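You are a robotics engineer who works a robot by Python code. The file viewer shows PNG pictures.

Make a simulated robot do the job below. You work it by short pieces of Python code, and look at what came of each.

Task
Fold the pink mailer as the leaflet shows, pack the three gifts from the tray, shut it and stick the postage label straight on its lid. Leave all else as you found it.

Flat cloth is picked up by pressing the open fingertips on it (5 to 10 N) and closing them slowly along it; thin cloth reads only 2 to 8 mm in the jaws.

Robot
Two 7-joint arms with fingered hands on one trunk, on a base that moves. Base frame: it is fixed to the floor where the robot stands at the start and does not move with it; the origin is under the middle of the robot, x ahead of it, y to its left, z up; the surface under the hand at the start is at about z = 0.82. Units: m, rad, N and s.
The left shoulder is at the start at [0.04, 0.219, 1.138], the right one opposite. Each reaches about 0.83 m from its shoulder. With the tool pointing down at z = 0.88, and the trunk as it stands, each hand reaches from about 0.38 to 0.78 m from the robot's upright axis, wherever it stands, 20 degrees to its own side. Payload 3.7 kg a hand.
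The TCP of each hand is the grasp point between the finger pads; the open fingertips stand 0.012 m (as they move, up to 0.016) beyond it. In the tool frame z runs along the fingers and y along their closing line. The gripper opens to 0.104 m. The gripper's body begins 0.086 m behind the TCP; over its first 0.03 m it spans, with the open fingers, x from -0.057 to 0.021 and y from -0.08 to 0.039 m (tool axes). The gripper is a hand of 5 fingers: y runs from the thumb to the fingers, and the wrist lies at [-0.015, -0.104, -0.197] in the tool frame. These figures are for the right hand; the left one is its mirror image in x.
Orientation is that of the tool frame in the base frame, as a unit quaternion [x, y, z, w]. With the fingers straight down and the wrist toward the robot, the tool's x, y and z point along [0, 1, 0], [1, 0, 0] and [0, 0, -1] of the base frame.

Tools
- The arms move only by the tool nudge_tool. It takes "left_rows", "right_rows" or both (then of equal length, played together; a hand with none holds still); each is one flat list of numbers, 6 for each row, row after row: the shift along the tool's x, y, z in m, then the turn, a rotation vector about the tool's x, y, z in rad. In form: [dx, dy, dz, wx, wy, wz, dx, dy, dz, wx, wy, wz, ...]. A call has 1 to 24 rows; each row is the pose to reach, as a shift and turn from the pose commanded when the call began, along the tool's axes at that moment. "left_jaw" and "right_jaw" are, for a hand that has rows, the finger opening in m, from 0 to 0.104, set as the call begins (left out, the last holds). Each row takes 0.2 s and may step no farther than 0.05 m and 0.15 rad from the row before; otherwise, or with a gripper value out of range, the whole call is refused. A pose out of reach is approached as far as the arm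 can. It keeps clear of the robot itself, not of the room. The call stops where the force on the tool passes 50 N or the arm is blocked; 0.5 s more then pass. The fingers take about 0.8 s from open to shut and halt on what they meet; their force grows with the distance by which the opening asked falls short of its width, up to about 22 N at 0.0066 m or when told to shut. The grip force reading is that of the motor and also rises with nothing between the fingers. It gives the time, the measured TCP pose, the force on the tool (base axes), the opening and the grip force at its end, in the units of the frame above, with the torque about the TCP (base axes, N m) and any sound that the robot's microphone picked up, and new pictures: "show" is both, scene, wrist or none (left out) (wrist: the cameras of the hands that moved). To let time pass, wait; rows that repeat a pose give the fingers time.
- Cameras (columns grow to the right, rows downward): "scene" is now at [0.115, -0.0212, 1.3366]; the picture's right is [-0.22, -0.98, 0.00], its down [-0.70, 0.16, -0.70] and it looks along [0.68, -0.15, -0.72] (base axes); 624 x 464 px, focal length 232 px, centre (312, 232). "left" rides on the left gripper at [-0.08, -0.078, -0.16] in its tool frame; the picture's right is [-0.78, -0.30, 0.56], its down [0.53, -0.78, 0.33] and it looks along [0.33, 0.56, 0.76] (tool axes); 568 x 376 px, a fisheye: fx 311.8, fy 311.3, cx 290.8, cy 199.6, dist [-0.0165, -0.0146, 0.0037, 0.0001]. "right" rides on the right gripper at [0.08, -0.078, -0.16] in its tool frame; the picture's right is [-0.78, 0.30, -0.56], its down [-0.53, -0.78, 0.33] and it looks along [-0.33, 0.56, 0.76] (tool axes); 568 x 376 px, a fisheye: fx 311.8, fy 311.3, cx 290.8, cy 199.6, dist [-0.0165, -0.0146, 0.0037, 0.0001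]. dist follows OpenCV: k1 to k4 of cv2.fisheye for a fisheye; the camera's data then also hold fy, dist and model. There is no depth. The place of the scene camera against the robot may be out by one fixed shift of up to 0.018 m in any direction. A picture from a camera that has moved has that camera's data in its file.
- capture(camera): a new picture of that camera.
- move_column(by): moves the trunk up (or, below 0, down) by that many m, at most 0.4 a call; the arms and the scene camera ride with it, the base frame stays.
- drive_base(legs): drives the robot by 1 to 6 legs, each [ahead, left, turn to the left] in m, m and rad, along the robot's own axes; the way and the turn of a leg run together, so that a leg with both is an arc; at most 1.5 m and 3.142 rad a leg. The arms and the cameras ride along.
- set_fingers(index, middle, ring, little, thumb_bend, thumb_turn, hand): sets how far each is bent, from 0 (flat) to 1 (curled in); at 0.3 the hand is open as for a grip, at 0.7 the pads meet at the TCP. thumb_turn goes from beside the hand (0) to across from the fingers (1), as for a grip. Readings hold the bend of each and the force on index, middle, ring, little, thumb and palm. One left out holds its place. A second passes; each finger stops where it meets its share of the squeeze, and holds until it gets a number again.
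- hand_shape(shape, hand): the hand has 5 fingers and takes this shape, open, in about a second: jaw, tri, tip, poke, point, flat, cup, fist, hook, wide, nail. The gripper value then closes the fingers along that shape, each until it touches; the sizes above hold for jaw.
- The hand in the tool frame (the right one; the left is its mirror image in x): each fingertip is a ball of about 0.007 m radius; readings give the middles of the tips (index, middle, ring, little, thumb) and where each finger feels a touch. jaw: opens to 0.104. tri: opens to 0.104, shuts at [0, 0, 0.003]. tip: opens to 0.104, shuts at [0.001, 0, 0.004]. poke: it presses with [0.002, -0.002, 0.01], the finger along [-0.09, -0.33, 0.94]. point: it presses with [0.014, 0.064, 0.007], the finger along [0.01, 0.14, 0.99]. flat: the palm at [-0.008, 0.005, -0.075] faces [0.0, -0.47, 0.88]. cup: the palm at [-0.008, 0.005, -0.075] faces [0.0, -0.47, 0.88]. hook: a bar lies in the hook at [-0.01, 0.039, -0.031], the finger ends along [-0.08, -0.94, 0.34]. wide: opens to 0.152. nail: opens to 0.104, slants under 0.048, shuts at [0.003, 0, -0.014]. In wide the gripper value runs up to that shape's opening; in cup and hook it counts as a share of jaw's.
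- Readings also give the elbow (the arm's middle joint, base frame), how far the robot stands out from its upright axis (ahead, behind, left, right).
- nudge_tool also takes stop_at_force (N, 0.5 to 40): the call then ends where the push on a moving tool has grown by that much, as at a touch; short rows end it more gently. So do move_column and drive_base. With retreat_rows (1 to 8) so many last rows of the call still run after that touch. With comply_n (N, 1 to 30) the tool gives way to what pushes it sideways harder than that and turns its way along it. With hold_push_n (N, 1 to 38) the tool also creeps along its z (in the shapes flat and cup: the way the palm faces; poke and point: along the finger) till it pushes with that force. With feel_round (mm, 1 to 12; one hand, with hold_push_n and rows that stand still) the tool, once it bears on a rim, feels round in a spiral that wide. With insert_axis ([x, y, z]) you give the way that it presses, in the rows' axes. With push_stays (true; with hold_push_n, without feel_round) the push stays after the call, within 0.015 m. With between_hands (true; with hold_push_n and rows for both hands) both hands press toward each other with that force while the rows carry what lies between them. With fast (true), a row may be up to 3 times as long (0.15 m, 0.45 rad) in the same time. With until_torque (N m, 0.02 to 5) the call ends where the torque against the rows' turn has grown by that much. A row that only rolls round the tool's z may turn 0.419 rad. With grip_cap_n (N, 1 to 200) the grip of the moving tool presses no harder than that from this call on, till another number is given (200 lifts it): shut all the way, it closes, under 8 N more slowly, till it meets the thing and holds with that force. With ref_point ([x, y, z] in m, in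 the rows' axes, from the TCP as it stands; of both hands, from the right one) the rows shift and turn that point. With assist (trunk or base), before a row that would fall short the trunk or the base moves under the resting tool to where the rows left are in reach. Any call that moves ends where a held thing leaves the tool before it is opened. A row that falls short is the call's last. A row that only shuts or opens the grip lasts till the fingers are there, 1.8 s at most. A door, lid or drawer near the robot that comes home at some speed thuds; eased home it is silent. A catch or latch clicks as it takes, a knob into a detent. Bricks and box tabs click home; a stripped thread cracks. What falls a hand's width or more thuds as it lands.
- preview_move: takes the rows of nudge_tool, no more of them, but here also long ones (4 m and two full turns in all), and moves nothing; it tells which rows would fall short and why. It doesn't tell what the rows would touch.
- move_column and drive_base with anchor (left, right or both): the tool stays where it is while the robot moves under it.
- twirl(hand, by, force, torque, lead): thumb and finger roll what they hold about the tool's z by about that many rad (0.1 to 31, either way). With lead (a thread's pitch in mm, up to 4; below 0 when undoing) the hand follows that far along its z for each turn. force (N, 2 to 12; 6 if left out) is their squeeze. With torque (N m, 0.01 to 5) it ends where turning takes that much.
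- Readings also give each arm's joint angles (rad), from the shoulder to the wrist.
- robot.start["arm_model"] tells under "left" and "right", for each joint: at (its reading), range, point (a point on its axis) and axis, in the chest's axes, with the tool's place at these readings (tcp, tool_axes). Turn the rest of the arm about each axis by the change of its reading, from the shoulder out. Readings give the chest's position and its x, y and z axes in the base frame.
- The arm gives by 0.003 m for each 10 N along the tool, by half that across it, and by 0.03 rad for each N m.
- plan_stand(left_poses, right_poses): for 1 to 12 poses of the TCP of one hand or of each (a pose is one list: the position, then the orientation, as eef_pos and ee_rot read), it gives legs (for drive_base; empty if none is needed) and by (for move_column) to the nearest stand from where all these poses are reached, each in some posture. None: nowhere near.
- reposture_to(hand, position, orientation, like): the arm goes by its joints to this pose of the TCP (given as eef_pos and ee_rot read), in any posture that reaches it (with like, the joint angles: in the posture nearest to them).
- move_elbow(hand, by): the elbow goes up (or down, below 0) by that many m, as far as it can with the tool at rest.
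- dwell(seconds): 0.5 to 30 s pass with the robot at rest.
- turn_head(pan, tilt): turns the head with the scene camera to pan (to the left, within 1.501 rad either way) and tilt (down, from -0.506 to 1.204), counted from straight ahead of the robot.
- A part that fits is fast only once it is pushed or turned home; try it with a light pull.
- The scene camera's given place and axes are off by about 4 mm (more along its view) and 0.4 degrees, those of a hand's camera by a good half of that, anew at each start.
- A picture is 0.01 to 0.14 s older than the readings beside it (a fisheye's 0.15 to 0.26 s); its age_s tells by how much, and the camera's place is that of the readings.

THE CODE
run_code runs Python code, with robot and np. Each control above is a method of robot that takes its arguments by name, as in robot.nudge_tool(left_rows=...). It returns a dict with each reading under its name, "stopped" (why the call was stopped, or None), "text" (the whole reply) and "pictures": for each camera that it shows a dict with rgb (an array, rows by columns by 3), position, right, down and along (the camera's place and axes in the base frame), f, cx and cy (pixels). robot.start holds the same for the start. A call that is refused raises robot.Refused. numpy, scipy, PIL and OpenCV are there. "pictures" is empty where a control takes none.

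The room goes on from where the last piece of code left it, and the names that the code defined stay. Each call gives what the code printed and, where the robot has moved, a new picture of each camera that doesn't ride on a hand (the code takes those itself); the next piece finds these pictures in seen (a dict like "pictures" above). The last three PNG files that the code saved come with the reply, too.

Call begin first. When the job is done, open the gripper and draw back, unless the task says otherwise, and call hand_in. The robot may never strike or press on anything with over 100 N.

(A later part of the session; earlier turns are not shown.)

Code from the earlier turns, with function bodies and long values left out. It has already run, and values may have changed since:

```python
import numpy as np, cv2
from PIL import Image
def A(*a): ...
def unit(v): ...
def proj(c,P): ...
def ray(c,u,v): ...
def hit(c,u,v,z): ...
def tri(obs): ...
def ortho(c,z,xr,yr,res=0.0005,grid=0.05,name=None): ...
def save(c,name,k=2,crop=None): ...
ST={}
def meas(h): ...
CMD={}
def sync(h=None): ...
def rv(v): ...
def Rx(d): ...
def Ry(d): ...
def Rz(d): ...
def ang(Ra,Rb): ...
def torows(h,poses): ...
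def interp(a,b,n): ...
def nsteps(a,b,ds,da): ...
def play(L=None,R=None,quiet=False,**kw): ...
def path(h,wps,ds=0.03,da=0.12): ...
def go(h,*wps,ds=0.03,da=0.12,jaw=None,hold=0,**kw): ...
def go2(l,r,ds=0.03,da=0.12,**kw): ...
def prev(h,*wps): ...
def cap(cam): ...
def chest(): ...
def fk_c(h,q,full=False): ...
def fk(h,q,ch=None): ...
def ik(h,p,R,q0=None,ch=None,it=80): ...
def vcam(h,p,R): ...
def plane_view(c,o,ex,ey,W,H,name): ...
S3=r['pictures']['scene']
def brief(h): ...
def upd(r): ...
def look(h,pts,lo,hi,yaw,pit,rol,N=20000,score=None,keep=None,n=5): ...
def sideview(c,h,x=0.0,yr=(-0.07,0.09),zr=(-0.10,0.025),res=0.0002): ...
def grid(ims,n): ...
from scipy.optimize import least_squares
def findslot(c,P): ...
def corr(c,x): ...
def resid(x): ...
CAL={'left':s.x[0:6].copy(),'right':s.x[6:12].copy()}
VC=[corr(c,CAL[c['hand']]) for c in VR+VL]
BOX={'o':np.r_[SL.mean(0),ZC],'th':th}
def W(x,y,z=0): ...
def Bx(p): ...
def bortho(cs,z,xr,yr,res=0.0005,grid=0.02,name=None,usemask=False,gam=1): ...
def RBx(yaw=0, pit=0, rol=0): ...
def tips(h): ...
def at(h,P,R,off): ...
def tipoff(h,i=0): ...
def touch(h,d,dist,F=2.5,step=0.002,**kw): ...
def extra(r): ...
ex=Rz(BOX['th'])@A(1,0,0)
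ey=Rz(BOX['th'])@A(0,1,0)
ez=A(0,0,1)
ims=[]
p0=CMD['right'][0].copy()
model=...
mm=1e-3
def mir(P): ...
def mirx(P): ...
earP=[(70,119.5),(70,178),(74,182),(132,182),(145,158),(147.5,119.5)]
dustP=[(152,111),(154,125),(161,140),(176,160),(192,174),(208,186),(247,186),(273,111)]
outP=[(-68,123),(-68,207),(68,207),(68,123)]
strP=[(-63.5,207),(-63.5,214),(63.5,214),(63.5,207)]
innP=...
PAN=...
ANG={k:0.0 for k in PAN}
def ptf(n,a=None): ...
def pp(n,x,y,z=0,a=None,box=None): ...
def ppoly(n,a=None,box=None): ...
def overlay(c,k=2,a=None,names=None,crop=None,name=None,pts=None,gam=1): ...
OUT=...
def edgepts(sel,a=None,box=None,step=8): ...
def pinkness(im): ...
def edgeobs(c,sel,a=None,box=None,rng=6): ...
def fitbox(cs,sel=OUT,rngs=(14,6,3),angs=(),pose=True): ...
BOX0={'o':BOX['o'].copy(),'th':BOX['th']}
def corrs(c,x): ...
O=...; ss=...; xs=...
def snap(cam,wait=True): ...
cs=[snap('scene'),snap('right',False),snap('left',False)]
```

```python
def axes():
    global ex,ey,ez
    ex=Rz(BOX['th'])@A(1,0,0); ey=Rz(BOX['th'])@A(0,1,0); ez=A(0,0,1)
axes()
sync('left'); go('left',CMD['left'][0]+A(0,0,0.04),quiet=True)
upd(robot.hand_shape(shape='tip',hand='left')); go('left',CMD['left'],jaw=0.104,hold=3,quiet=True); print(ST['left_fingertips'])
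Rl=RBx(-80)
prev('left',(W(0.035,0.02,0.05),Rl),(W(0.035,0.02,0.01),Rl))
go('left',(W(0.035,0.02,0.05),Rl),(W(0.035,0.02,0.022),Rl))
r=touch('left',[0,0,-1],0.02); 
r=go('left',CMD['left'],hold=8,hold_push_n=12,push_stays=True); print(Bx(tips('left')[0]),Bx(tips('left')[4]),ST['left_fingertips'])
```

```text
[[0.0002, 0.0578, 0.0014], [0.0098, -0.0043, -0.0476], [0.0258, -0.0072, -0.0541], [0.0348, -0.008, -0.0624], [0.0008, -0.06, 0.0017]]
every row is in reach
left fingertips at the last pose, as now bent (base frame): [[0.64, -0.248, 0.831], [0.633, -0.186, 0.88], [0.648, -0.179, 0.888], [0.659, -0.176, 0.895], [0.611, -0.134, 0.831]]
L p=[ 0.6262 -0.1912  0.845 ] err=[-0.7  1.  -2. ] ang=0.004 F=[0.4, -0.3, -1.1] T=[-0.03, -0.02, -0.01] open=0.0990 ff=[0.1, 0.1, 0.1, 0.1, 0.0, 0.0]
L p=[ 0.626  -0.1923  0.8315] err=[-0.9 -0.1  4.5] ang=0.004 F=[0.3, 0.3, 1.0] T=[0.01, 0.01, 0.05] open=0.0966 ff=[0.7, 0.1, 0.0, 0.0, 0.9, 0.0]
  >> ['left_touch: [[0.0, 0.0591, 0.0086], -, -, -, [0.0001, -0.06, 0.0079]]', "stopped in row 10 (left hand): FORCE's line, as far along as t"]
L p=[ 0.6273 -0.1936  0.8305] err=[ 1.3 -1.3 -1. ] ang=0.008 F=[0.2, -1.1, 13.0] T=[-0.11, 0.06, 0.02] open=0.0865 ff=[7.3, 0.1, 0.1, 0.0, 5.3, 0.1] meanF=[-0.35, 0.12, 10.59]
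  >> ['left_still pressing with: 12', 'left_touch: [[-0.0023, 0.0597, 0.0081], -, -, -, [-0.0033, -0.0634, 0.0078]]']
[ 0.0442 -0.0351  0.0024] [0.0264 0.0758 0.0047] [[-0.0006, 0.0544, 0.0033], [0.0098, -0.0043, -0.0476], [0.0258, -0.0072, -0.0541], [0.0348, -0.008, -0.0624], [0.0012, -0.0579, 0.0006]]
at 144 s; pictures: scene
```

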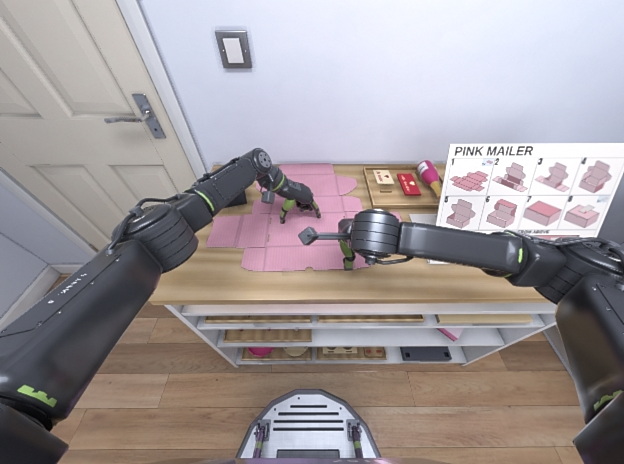

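```python
def extra(r):
    out=[]
    for l in r['text'].split('\n'):
        k=l.split(':')[0]
        if (k in robot.start and k!='stopped') or 'joints allow' in l or 'mean force' in k or 'still pressing' in k: continue
        if k.endswith('_touch'): l=l.replace(', -','|').replace('[-,','[').replace('_touch','') if False else l.replace('_touch','')
        if l.strip(): out.append(l[:170].replace("the force on the tool changed by as much as was asked; the commanded pose now lies on the row's line, as far along as t",'FORCE'))
    return out
NT=A(0.0005,-0.023,-0.0068)   # right thumb nail edge, tool frame
Rr=RBx(0,-8)
go('right',at('right',W(-0.158,-0.04,0.03),Rr,NT),at('right',W(-0.158,-0.04,0.006),Rr,NT),quiet=True)
r=touch('right',[0,0,-1],0.02,F=2)
def pt(h,off): 
    p,R=meas(h); return Bx(p+R@np.array(off))
print(pt('right',NT))
ims=[]
for d in (0.006,0.003,0.002,0.002,0.002,0.002):
    r=go('right',CMD['right'][0]+ex*d,ds=0.002,hold=3,hold_push_n=3.5); print('  nail',pt('right',NT),ST['right_fingertips'][4],'L',ST.get('left_mean force'))
    ims.append(cap('right')['rgb'][220:376,170:380])
    if ST['right_mean force'][0]<-5.5: break
save(grid(ims,3),'r.png',3)
```

```text
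R p=[ 0.4619 -0.2619  0.82  ] err=[ 1.4  3.  -1.1] ang=0.005 F=[-0.4, -0.3, 0.5] T=[0.0, 0.0, 0.01] open=0.0338 ff=[0.0, 0.0, 0.0, 0.1, 0.1, 0.1]
  >> ['left: [[-0.0026, 0.0576, 0.009], -, -, -, [-0.0032, -0.0622, 0.0085]]']
R p=[ 0.4631 -0.2646  0.8099] err=[2.6 0.3 8.8] ang=0.006 F=[-0.9, -0.3, 0.1] T=[-0.03, 0.0, 0.0] open=0.0340 ff=[0.0, 0.0, 0.0, 0.0, 0.3, 0.0]
  >> ['left: [[-0.0025, 0.0567, 0.0095], -, -, -, [-0.002, -0.0608, 0.0075]]', 'stopped in row 8 (right hand): FORCEhe tool got']
[-0.1555 -0.0398 -0.0052]
R p=[ 0.4666 -0.2626  0.8094] err=[-2.5  1.6 -0.5] ang=0.004 F=[-1.6, -0.3, 2.2] T=[0.02, 0.0, 0.02] open=0.0339 ff=[0.0, 0.0, 0.0, 0.0, 3.2, 0.0] meanF=[-2.7, -0.04, 4.2]
  >> ['left: [[-0.0029, 0.0571, 0.0094], -, -, -, [-0.0027, -0.0612, 0.008]]', 'right: [-, -, -, -, [-0.0009, -0.0225, -0.0078]]']
  nail [-0.1518 -0.0382 -0.0057] [0.0007, -0.0281, -0.0147] L [2.31, -2.06, 11.94]
R p=[ 0.4701 -0.2636  0.811 ] err=[ 0.5 -1.2  1.6] ang=0.003 F=[-5.4, -0.5, 4.7] T=[0.01, 0.02, -0.01] open=0.0348 ff=[0.1, 0.0, 0.1, 0.0, 7.6, 0.0] meanF=[-5.89, -0.3, 5.19]
  >> ['left: [[-0.0022, 0.0571, 0.0094], -, -, -, [-0.0043, -0.0621, 0.0084]]', 'right: [-, -, -, -, [-0.001, -0.0234, -0.0078]]']
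  nail [-0.1484 -0.0395 -0.0041] [0.0014, -0.0291, -0.0146] L [2.79, -1.81, 11.14]
at 154 s; pictures: scene, r.png
```

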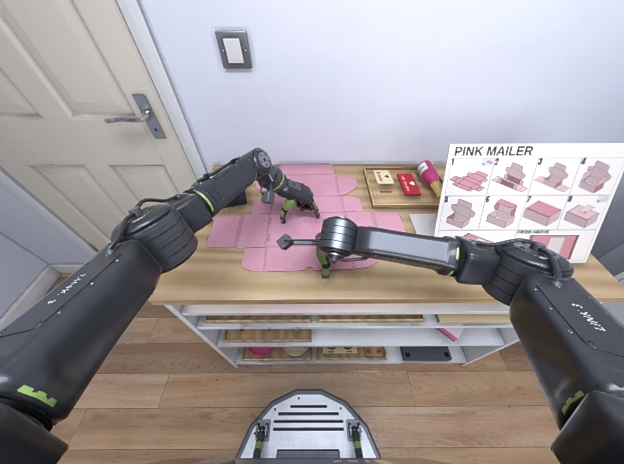

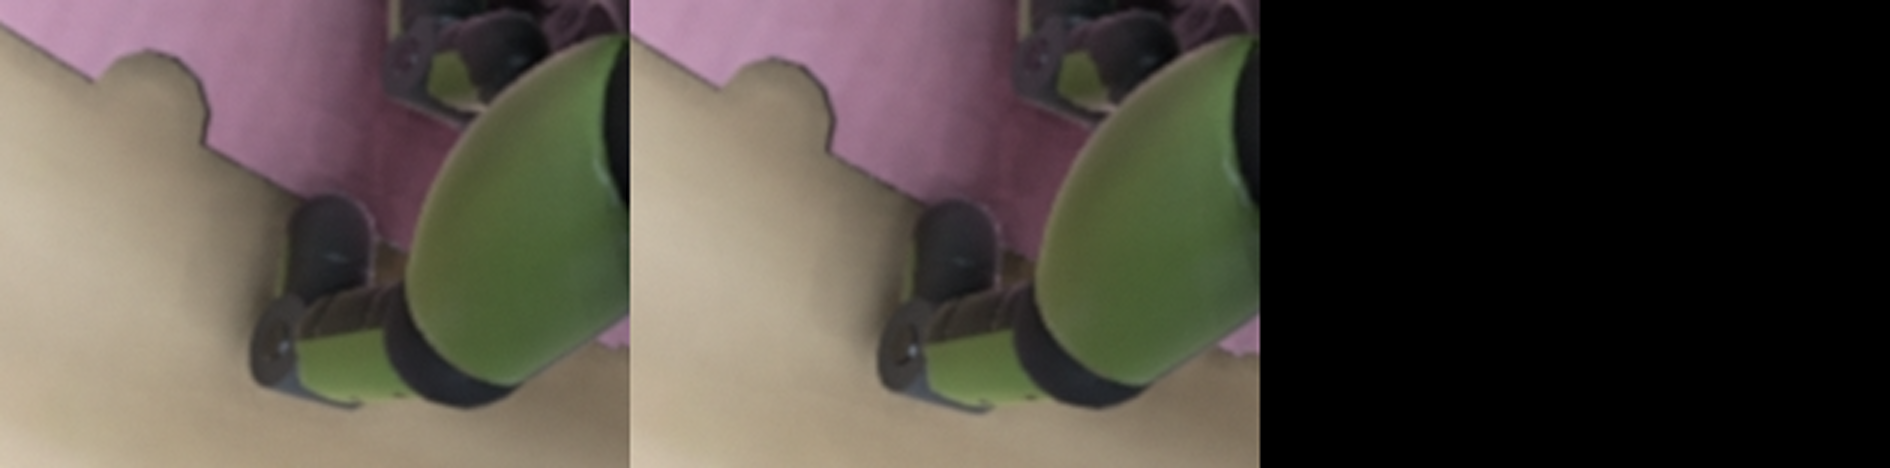

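```python
def arcpose(start,off,hinge,axis,deg,frac=1.0,dr=0.0):
    p,R=start; c=p+R@off; Q=rv(axis*np.radians(deg)); v=c-hinge; vr=v-axis*(v@axis)
    c2=hinge+Q@(v+unit(vr)*dr); R2=rv(axis*np.radians(deg*frac))@R
    return (c2-R2@off,R2)
st=(CMD['right'][0].copy(),CMD['right'][1].copy()); c0=st[0]+st[1]@NT; hg=c0+ex*0.082+ez*0.001
ims=[]; a0=0
for a in (4,9,15,22):
    P=[arcpose(st,NT,hg,ey,x,0.6) for x in np.linspace(a0,a,5)[1:]]; a0=a
    r=play(R=P+[P[-1]]*3); F=np.array(ST['right_mean force']); 
    print(a,'radial',F@(rv(ey*np.radians(a))@-ex),'tang',F@(rv(ey*np.radians(a))@ez),pt('right',NT))
    ims.append(cap('right')['rgb'])
    if np.linalg.norm(F)<0.5: break
save(grid(ims,2),'r.png',1.6)
```

```text
R p=[ 0.4692 -0.2625  0.8126] err=[-0.6  1.1 -3.2] ang=0.003 F=[-3.6, -0.1, -1.3] T=[0.03, -0.04, -0.02] open=0.0352 ff=[0.1, 0.1, 0.0, 0.0, 3.5, 0.0] meanF=[-3.24, 0.04, -0.78]
  >> ['left: [[-0.0031, 0.0576, 0.0097], -, -, -, [-0.0032, -0.0623, 0.0082]]', 'right: [-, -, -, -, [-0.0015, -0.0232, -0.0073]]']
4 radial 3.166384652505801 tang -1.003319864639905 [-0.1488 -0.0383 -0.0016]
R p=[ 0.4686 -0.263   0.8174] err=[-1.3  0.6 -4.4] ang=0.003 F=[-3.6, 0.0, -0.3] T=[0.02, -0.07, 0.03] open=0.0355 ff=[0.0, 0.0, 0.0, 0.1, 3.3, 0.0] meanF=[-3.29, -0.39, -1.23]
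  >> ['left: [[-0.0027, 0.0569, 0.0087], -, -, -, [-0.0046, -0.0618, 0.0081]]', 'right: [-, -, -, -, [-0.0025, -0.0234, -0.0059]]']
9 radial 3.076409110705225 tang -1.7325874399275951 [-0.1488 -0.0387  0.0044]
R p=[ 0.4714 -0.263   0.8258] err=[ 0.6  0.5 -3.2] ang=0.003 F=[-0.2, 0.0, 0.0] T=[0.03, -0.04, 0.02] open=0.0339 ff=[0.0, 0.0, 0.0, 0.1, 0.0, 0.0] meanF=[-0.12, -0.05, -0.03]
  >> ['left: [[-0.0029, 0.0567, 0.0094], -, -, -, [-0.004, -0.061, 0.0084]]']
15 radial 0.11133051957832021 tang -0.06088920822625068 [-0.1452 -0.039   0.014 ]
at 162 s; pictures: scene, r.png
```

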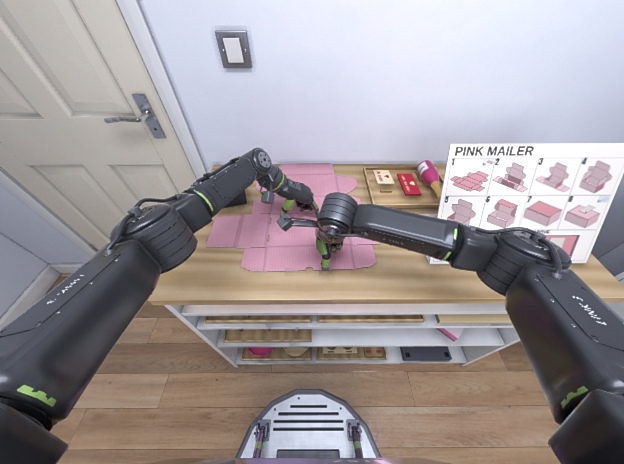

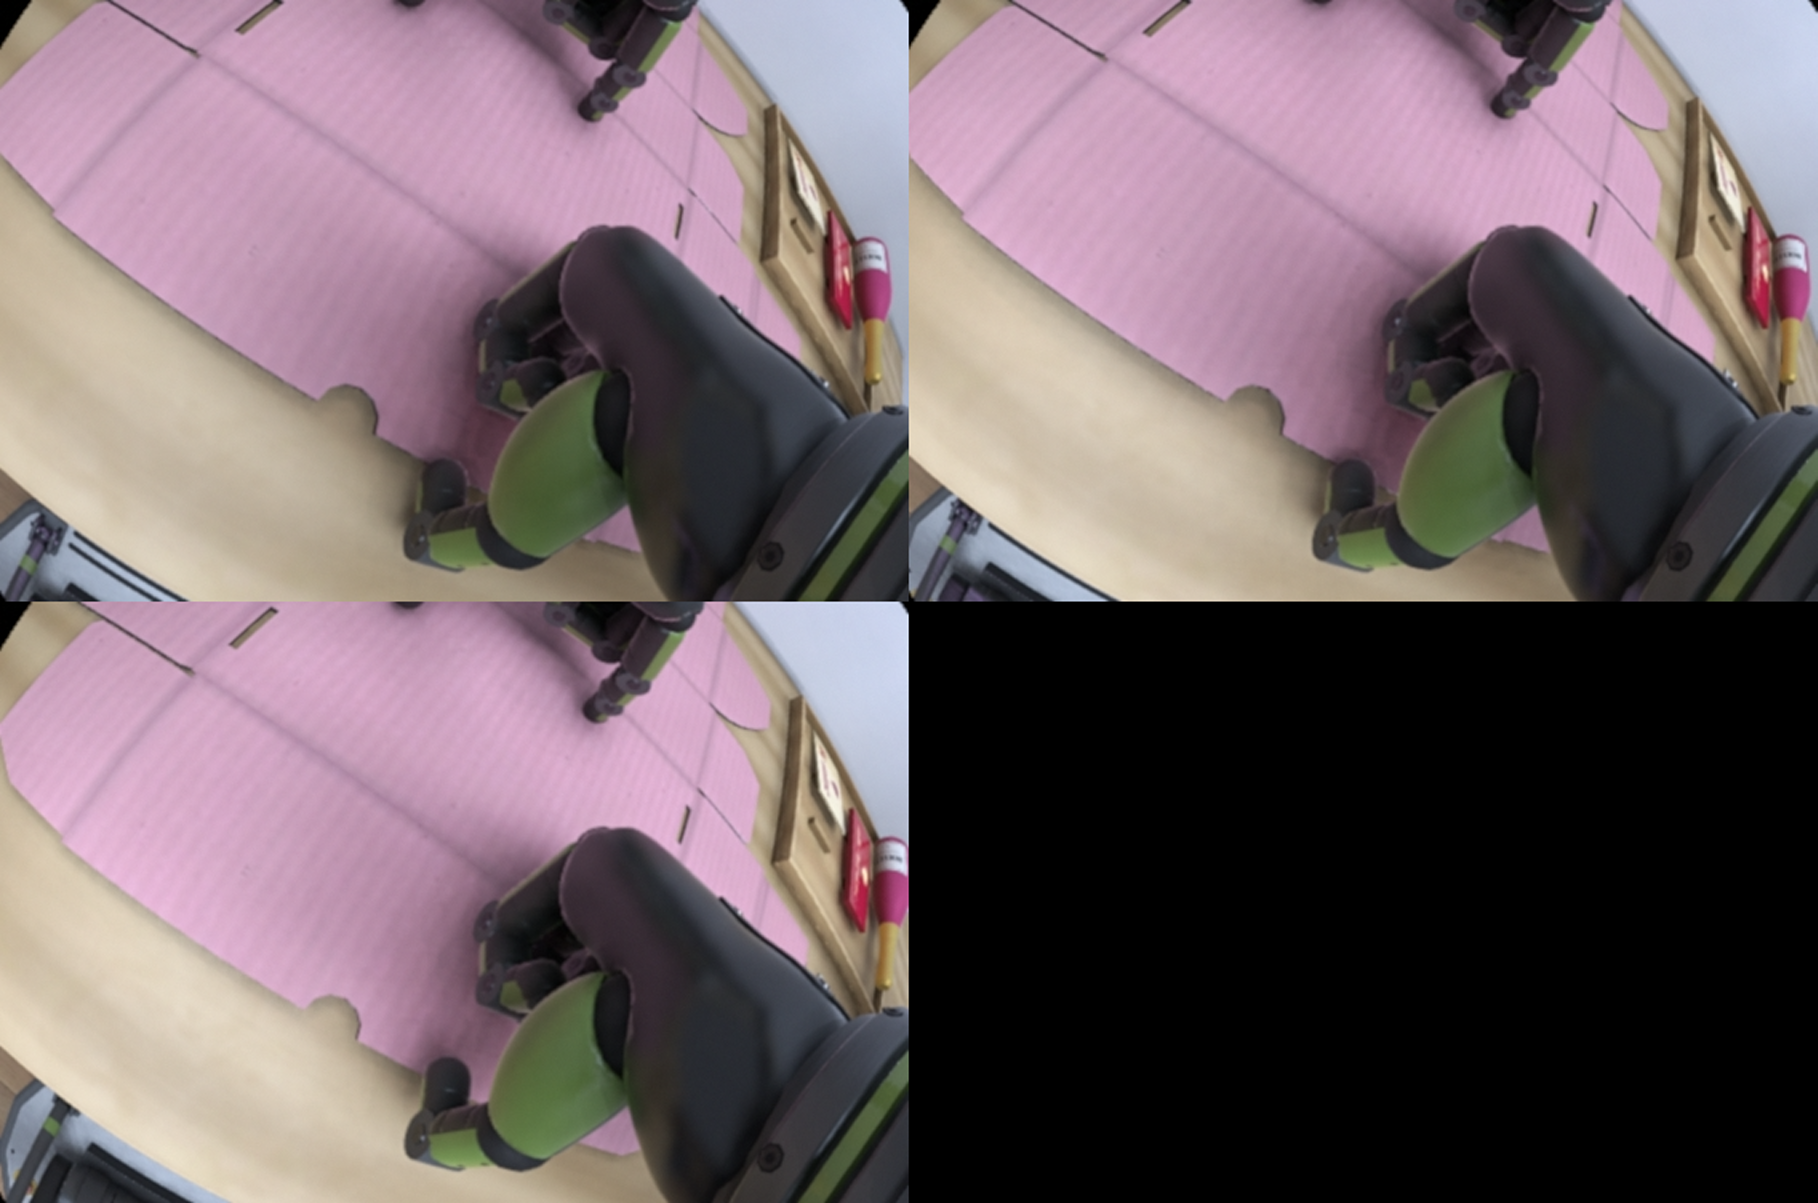

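```python
go('right',CMD['right'][0]+A(-0.03,-0.0,0.01),quiet=True)
cs=[snap('scene'),snap('right',False),snap('left',False)]
fitbox(cs,angs=('F',)); axes()
save(grid([overlay(c,1.6) for c in cs[1:]],2),'b.png',1); save(cs[1],'a.png',3)
```

```text
R p=[ 0.4408 -0.2637  0.8374] err=[-0.  -0.2 -1.6] ang=0.006 F=[-0.1, -0.5, 0.7] T=[0.01, 0.0, -0.02] open=0.0339 ff=[0.0, 0.0, 0.0, 0.0, 0.1, 0.0]
  >> ['left: [[-0.0034, 0.057, 0.0087], -, -, -, [-0.0034, -0.062, 0.0083]]']
box [ 0.5931 -0.2144  0.825 ] 4.23 {'F': np.float64(-0.7)} n [135, 77, 42] med res 0.32
at 167 s; pictures: scene, b.png, a.png
```

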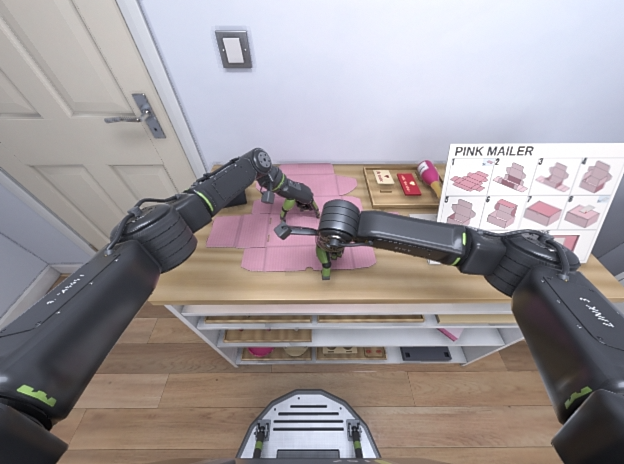

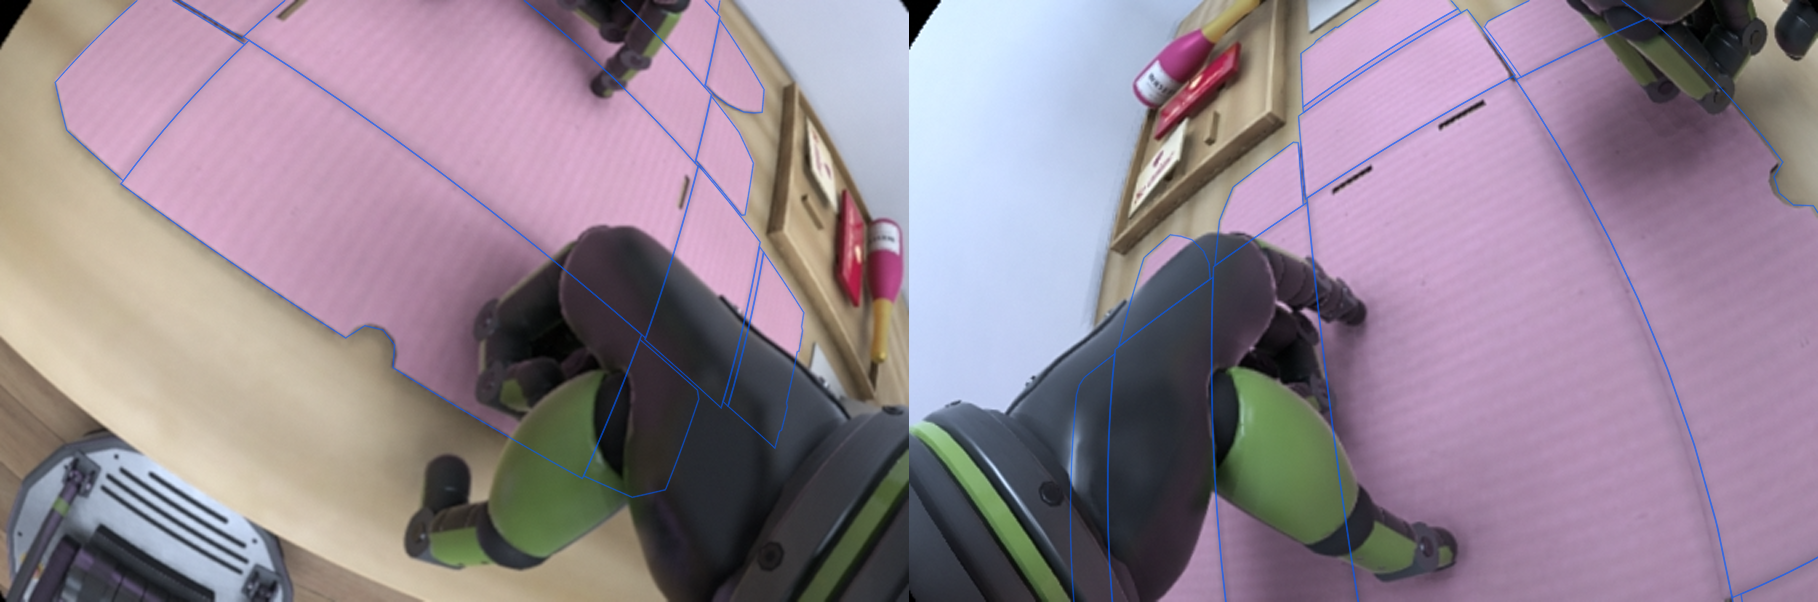

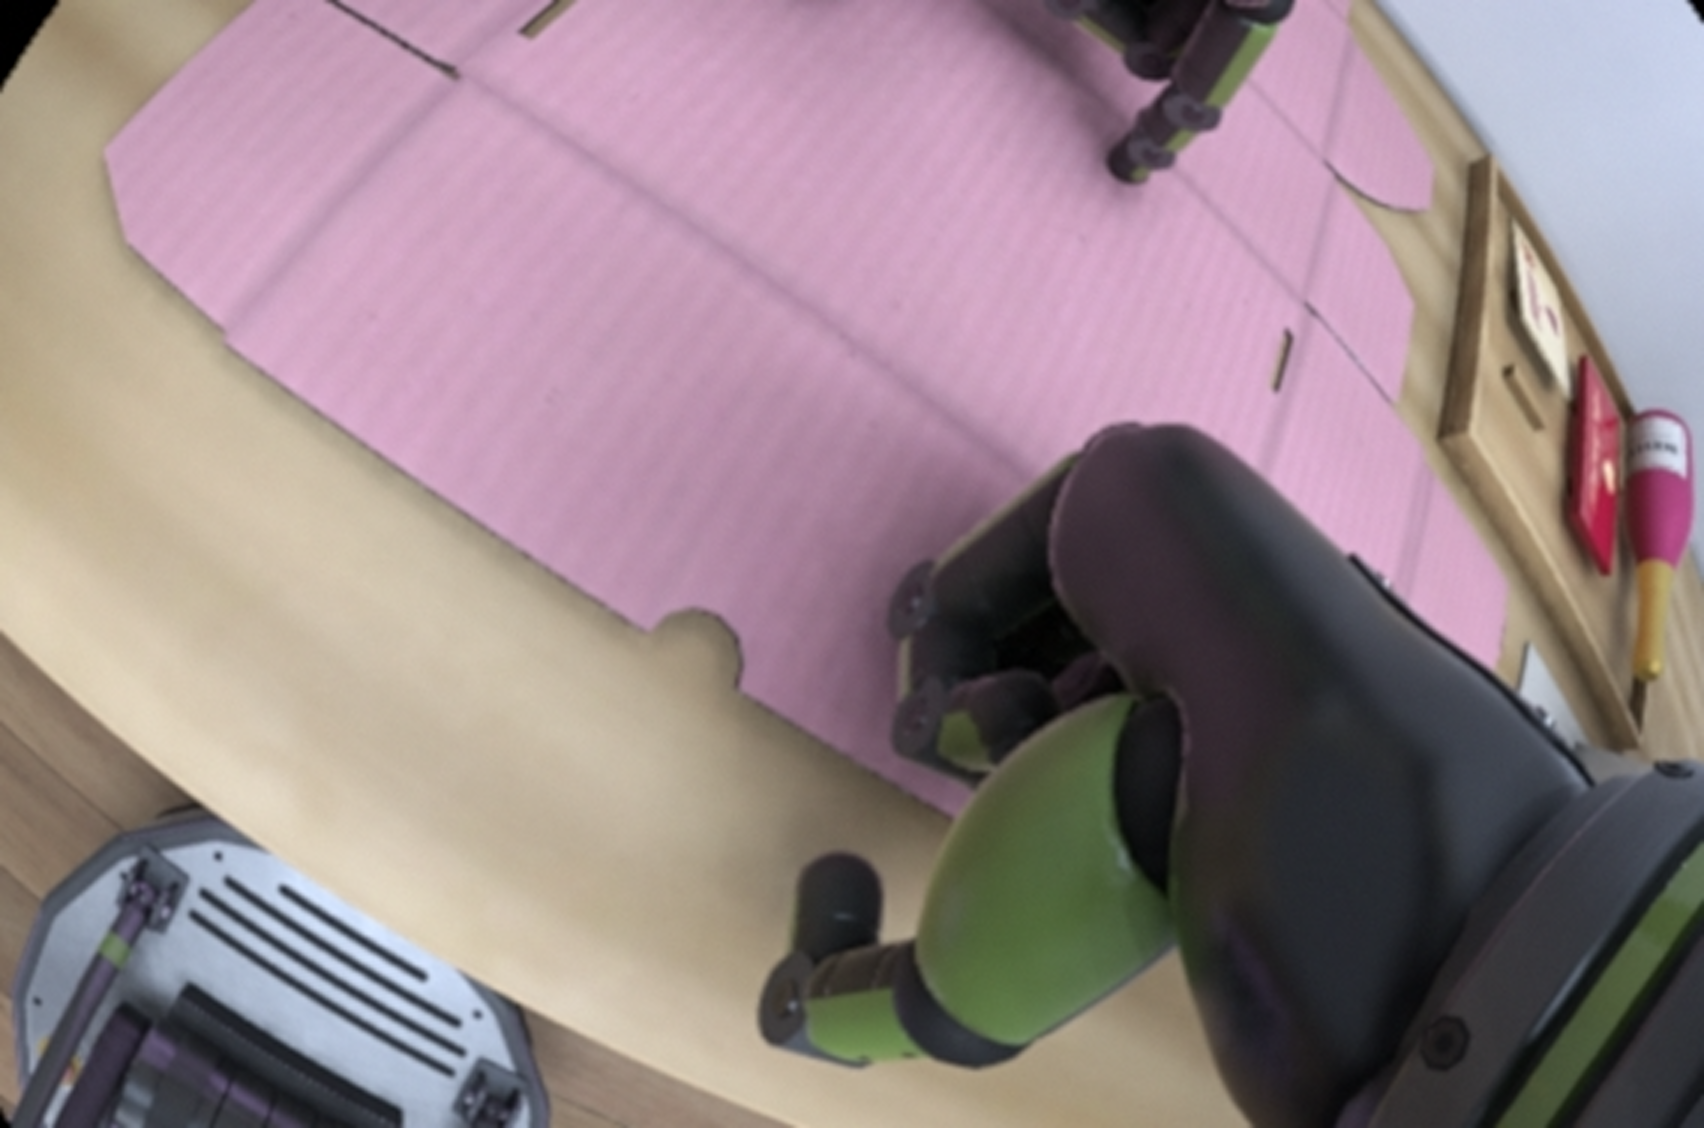

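```python
ANG['F']=0
sync('left'); go('left',CMD['left'][0]+A(0,0,0.02),quiet=True,jaw=0.10)
Rl=RBx(-88)
go('left',(W(-0.04,0.045,0.025),Rl),quiet=True)
r=touch('left',[0,0,-1],0.024); 
r=go('left',CMD['left'],hold=8,hold_push_n=18,push_stays=True); print(Bx(tips('left')[0]),Bx(tips('left')[4]))
Rr=RBx(0,-4)
go('right',at('right',W(-0.158,-0.07,0.02),Rr,NT),at('right',W(-0.158,-0.07,0.005),Rr,NT),quiet=True)
r=touch('right',[0,0,-1],0.02,F=2)
print(pt('right',NT))
ims=[]
for d in (0.006,0.003,0.002,0.002,0.002,0.002,0.002):
    r=go('right',CMD['right'][0]+ex*d,ds=0.002,hold=3,hold_push_n=3); print('  nail',pt('right',NT),ST['right_fingertips'][4],'L',ST.get('left_mean force'))
    ims.append(cap('right')['rgb'][220:376,170:380])
    if ST['right_mean force'][0]<-9: break
save(grid(ims,3),'r.png',3)
```

```text
!! left far from aim
L p=[ 0.5518 -0.1727  0.832 ] err=[ 1.9 -0.2  6. ] ang=0.003 F=[-1.1, 0.2, 1.8] T=[0.01, 0.03, -0.02] open=0.0913 ff=[0.8, 0.0, 0.0, 0.1, 0.9, 0.0]
  >> ['left: [[0.0005, 0.0565, 0.0084], -, -, -, [-0.001, -0.0585, 0.0089]]', 'stopped in row 12 (left hand): FORCEhe tool got']
L p=[ 0.5526 -0.1749  0.8309] err=[ 0.8 -2.2 -1.1] ang=0.012 F=[-0.7, -0.3, 18.0] T=[0.0, 0.02, 0.03] open=0.0888 ff=[9.4, 0.0, 0.0, 0.0, 8.7, 0.0] meanF=[-0.87, 0.7, 14.93]
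  >> ['left: [[-0.0021, 0.0592, 0.0079], -, -, -, [-0.0029, -0.0655, 0.0074]]']
[-0.0358 -0.0115  0.0038] [-0.0393  0.1023  0.0034]
R p=[ 0.4626 -0.2946  0.8201] err=[-0.5  0.1 -1.5] ang=0.003 F=[-0.7, -0.6, 0.4] T=[0.01, -0.02, 0.01] open=0.0339 ff=[0.1, 0.0, 0.0, 0.1, 0.0, 0.0]
  >> ['left: [[-0.0021, 0.0579, 0.0092], -, -, -, [-0.003, -0.0657, 0.0074]]']
R p=[ 0.4648 -0.2953  0.8113] err=[ 1.7 -0.6  9.7] ang=0.001 F=[0.4, 0.0, -0.5] T=[0.0, 0.0, 0.01] open=0.0338 ff=[0.0, 0.1, 0.0, 0.1, 0.2, 0.0]
  >> ['left: [[-0.0018, 0.0573, 0.0086], -, -, -, [-0.0031, -0.0655, 0.0068]]', 'stopped in row 7 (right hand): FORCEhe tool got']
[-0.1564 -0.0707 -0.0053]
R p=[ 0.4695 -0.2936  0.8113] err=[-1.3  1.3  0. ] ang=0.003 F=[-0.3, 0.2, 2.0] T=[-0.01, 0.0, -0.02] open=0.0338 ff=[0.0, 0.0, 0.0, 0.0, 1.9, 0.0] meanF=[-1.18, 0.15, 3.13]
  >> ['left: [[-0.002, 0.0577, 0.0087], -, -, -, [-0.0023, -0.065, 0.0072]]', 'right: [-, -, -, -, [-0.0015, -0.0219, -0.0084]]']
  nail [-0.1516 -0.0694 -0.0053] [0.0002, -0.0282, -0.0148] L [-0.61, -0.21, 18.16]
R p=[ 0.4706 -0.2937  0.8111] err=[-1.9 -0.3 -0.2] ang=0.000 F=[-2.9, 0.1, 2.8] T=[0.01, 0.02, -0.05] open=0.0338 ff=[0.0, 0.0, 0.1, 0.1, 4.8, 0.0] meanF=[-3.25, -0.34, 3.4]
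  >> ['left: [[-0.0024, 0.0582, 0.0089], -, -, -, [-0.0031, -0.0651, 0.0067]]', 'right: [-, -, -, -, [-0.001, -0.0231, -0.0076]]']
  nail [-0.1505 -0.0696 -0.0055] [0.0013, -0.0293, -0.0151] L [-0.87, 0.07, 17.82]
R p=[ 0.4725 -0.2956  0.8131] err=[-0.1 -2.   2. ] ang=0.002 F=[-6.3, -0.9, 3.8] T=[-0.01, 0.05, -0.03] open=0.0352 ff=[0.0, 0.0, 0.0, 0.1, 8.4, 0.0] meanF=[-6.64, -0.55, 4.06]
  >> ['left: [[-0.0017, 0.0579, 0.0089], -, -, -, [-0.0027, -0.0649, 0.0078]]', 'right: [-, -, -, -, [-0.0011, -0.0239, -0.0076]]']
  nail [-0.1487 -0.0716 -0.0035] [0.0013, -0.0293, -0.0151] L [0.49, -0.07, 17.55]
R p=[ 0.472  -0.294   0.8129] err=[-2.5  1.5 -0.2] ang=0.000 F=[-8.1, -1.5, 3.7] T=[0.03, 0.04, 0.02] open=0.0358 ff=[0.0, 0.0, 0.1, 0.0, 10.0, 0.0] meanF=[-8.17, -1.34, 3.81]
  >> ['left: [[-0.002, 0.0587, 0.0092], -, -, -, [-0.0033, -0.0637, 0.0087]]', 'right: [-, -, -, -, [-0.0007, -0.0257, -0.0077]]']
  nail [-0.1491 -0.0699 -0.0037] [0.0014, -0.0306, -0.014] L [0.24, -0.28, 16.92]
R p=[ 0.4739 -0.2942  0.8121] err=[-0.1 -0.3 -0.8] ang=0.003 F=[-9.1, -0.7, 2.7] T=[0.0, -0.03, 0.0] open=0.0363 ff=[0.1, 0.0, 0.0, 0.0, 10.3, 0.0] meanF=[-10.19, -1.63, 4.15]
  >> ['left: [[-0.0033, 0.0588, 0.0089], -, -, -, [-0.0032, -0.0644, 0.0083]]', 'right: [-, -, -, -, [-0.0015, -0.0262, -0.007]]']
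  nail [-0.1472 -0.0703 -0.0044] [0.0013, -0.0307, -0.0143] L [1.86, -0.32, 16.8]
at 190 s; pictures: scene, r.png
```

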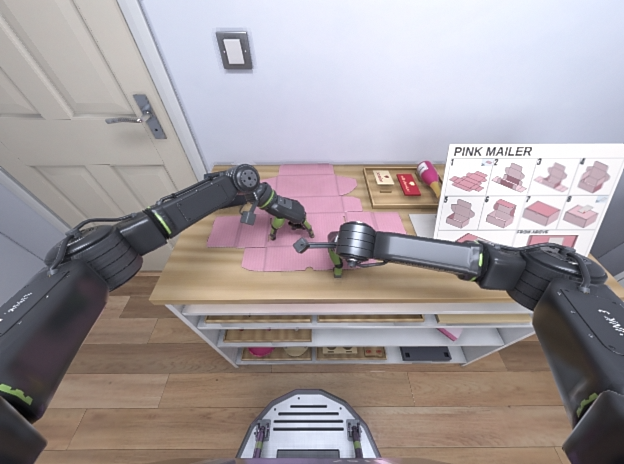

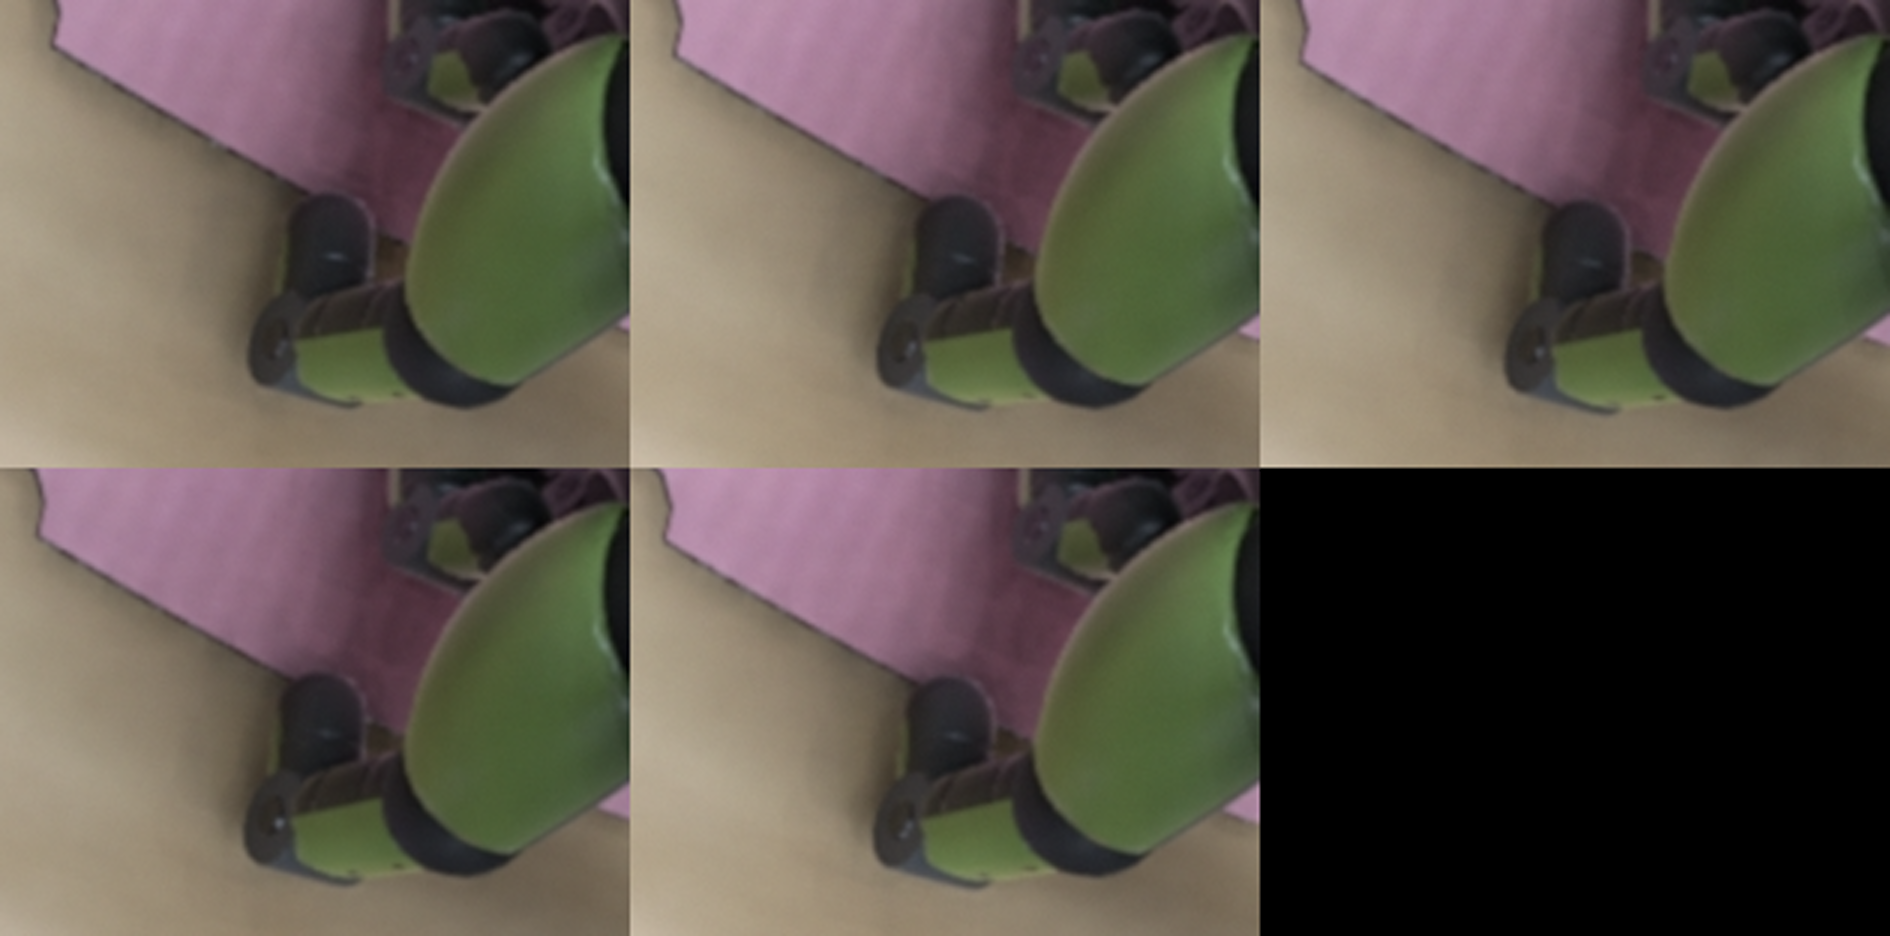

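```python
st=(CMD['right'][0].copy(),CMD['right'][1].copy()); c0=st[0]+st[1]@NT; hg=c0+ex*0.079+ez*0.002
ims=[]; a0=0
for a in (4,8,13,19,26,34):
    P=[arcpose(st,NT,hg,ey,x,0.6) for x in np.linspace(a0,a,5)[1:]]; a0=a
    r=play(R=P+[P[-1]]*3); F=np.array(ST['right_mean force']); q=pt('right',NT); ph=np.arctan2(q[2]+0.004,-0.067-q[0])
    print(a,'phi',round(np.degrees(ph),1),'radial',round(F@(rv(ey*ph)@-ex),2),'tang',round(F@(rv(ey*ph)@ez),2),q)
    ims.append(cap('right')['rgb'])
    if np.linalg.norm(F)<0.5: break
save(grid(ims,3),'r.png',1.1)
```

```text
R p=[ 0.474  -0.2948  0.8155] err=[ 0.4 -0.6 -1.2] ang=0.006 F=[-8.6, -2.0, -0.1] T=[0.02, -0.06, 0.02] open=0.0373 ff=[0.1, 0.0, 0.1, 0.0, 9.8, 0.0] meanF=[-9.26, -1.16, -0.17]
  >> ['left: [[-0.0031, 0.0587, 0.0089], -, -, -, [-0.0028, -0.065, 0.0083]]', 'right: [-, -, -, -, [-0.0009, -0.0268, -0.0064]]']
4 phi 2.7 radial 9.3 tang -0.62 [-0.1468 -0.0709 -0.0002]
R p=[ 0.4756 -0.294   0.8211] err=[ 2.   0.2 -0.2] ang=0.006 F=[-8.7, -1.1, -0.5] T=[0.03, -0.09, 0.0] open=0.0372 ff=[0.0, 0.1, 0.1, 0.0, 8.4, 0.0] meanF=[-8.33, -1.8, -0.88]
  >> ['left: [[-0.0026, 0.0573, 0.0091], -, -, -, [-0.0028, -0.0647, 0.0087]]', 'right: [-, -, -, -, [-0.0019, -0.0268, -0.0048]]']
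8 phi 7.6 radial 8.25 tang -1.98 [-0.1447 -0.0702  0.0063]
R p=[ 0.4755 -0.2953  0.8256] err=[ 1.4 -1.1 -1.4] ang=0.004 F=[-8.3, -2.3, -0.9] T=[0.04, -0.11, 0.02] open=0.0373 ff=[0.1, 0.0, 0.0, 0.0, 8.1, 0.0] meanF=[-8.1, -1.56, -1.37]
  >> ['left: [[-0.0019, 0.0569, 0.0086], -, -, -, [-0.0027, -0.0632, 0.0079]]', 'right: [-, -, -, -, [-0.0023, -0.0256, -0.0048]]']
13 phi 11.6 radial 7.75 tang -3.0 [-0.1444 -0.0716  0.012 ]
R p=[ 0.4753 -0.2933  0.8316] err=[-0.1  0.8 -2.1] ang=0.011 F=[-8.1, -1.1, -0.6] T=[0.03, -0.12, 0.0] open=0.0375 ff=[0.0, 0.0, 0.0, 0.0, 8.0, 0.0] meanF=[-8.11, -1.24, -0.75]
  >> ['left: [[-0.0021, 0.0573, 0.0095], -, -, -, [-0.0035, -0.0644, 0.0081]]', 'right: [-, -, -, -, [-0.0027, -0.027, -0.0045]]']
19 phi 16.8 radial 7.61 tang -3.08 [-0.1437 -0.0694  0.0192]
R p=[ 0.4815 -0.2937  0.843 ] err=[3.6 0.2 1.8] ang=0.011 F=[0.9, -0.5, 0.1] T=[0.02, 0.01, -0.02] open=0.0338 ff=[0.0, 0.0, 0.0, 0.0, 0.0, 0.0] meanF=[0.04, 0.02, -0.29]
  >> ['left: [[-0.0032, 0.0593, 0.009], -, -, -, [-0.0037, -0.0638, 0.0079]]']
26 phi 27.4 radial -0.17 tang -0.24 [-0.1366 -0.0703  0.032 ]
at 202 s; pictures: scene, r.png
```

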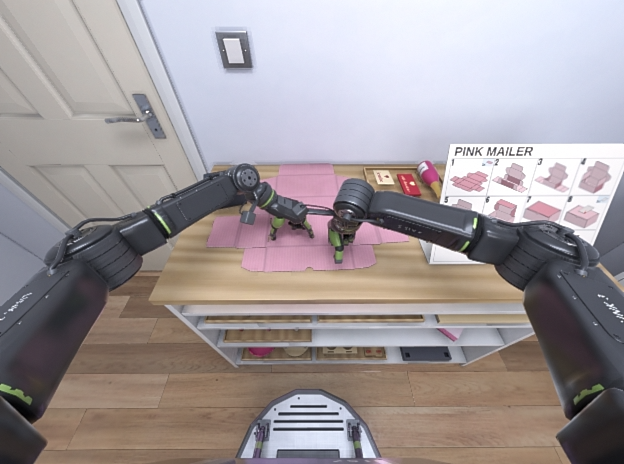

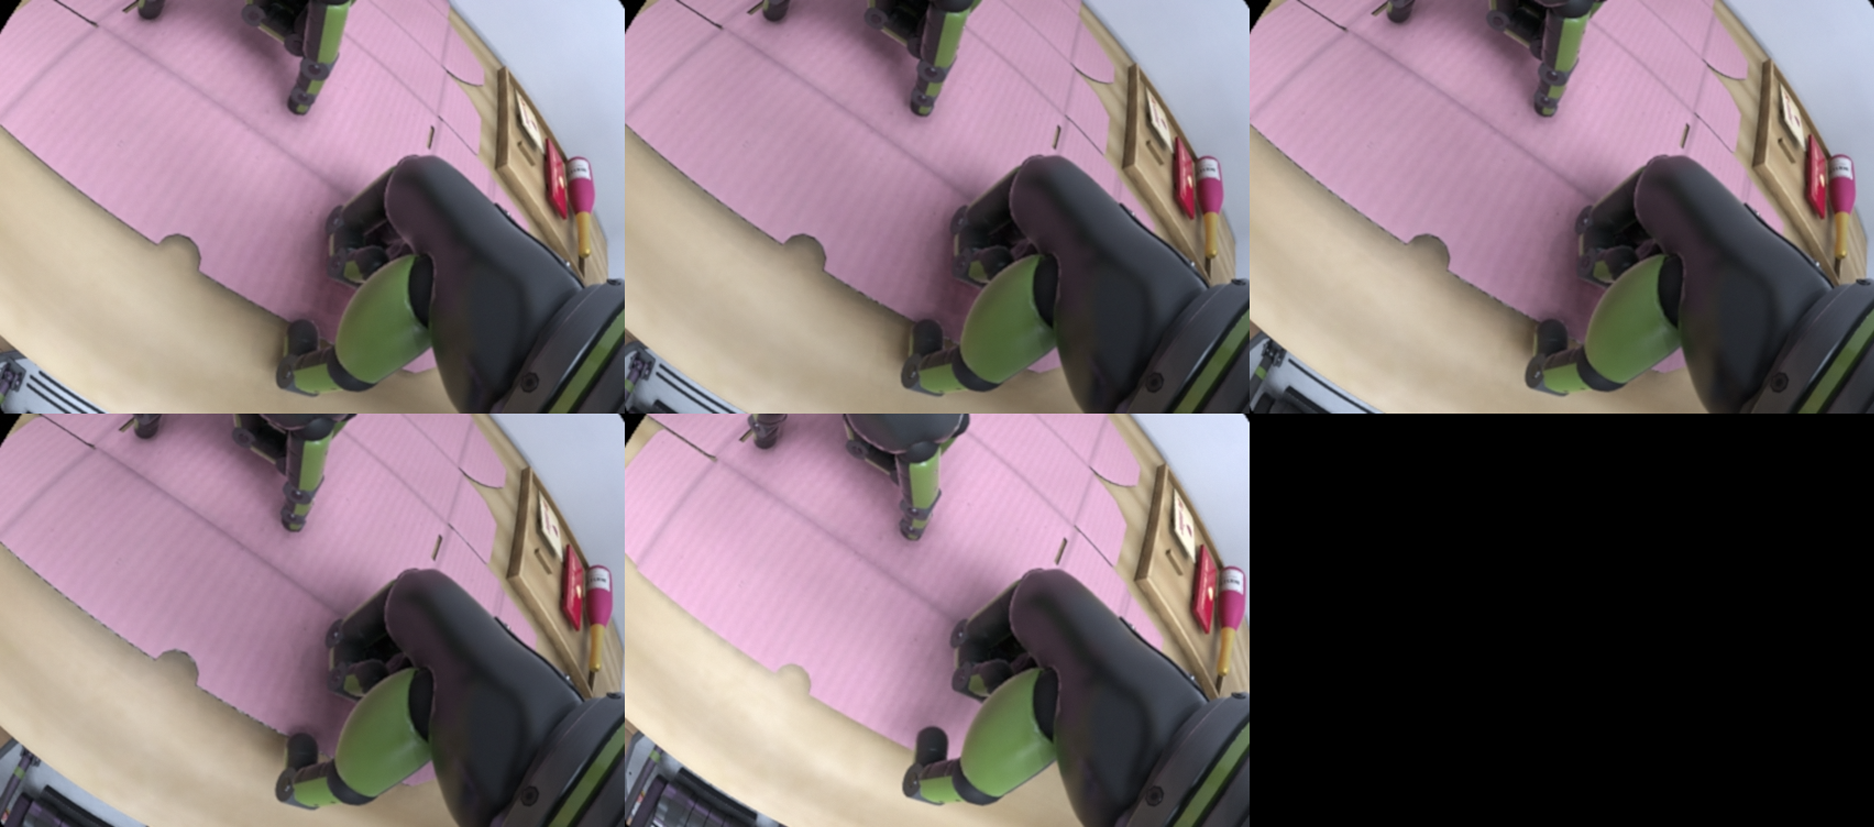

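```python
go('right',(CMD['right'][0]+A(-0.04,-0.0,0.0),RBx(0,10)),quiet=True)
cs=[snap('scene'),snap('right',False),snap('left',False)]
fitbox(cs,angs=('F',)); axes()
save(grid([overlay(c,1.6) for c in cs[1:]],2),'b.png',1); save(cs[1],'a.png',3)
```

```text
R p=[ 0.4409 -0.2923  0.842 ] err=[3.  1.6 0.8] ang=0.011 F=[1.3, -0.2, 0.7] T=[-0.03, 0.04, 0.02] open=0.0338 ff=[0.1, 0.1, 0.1, 0.0, 0.0, 0.0]
  >> ['left: [[-0.0026, 0.0583, 0.0082], -, -, -, [-0.0038, -0.0629, 0.0082]]']
box [ 0.5936 -0.2143  0.825 ] 4.13 {'F': np.float64(-5.0)} n [139, 67, 75] med res 0.33
at 208 s; pictures: scene, b.png, a.png
```

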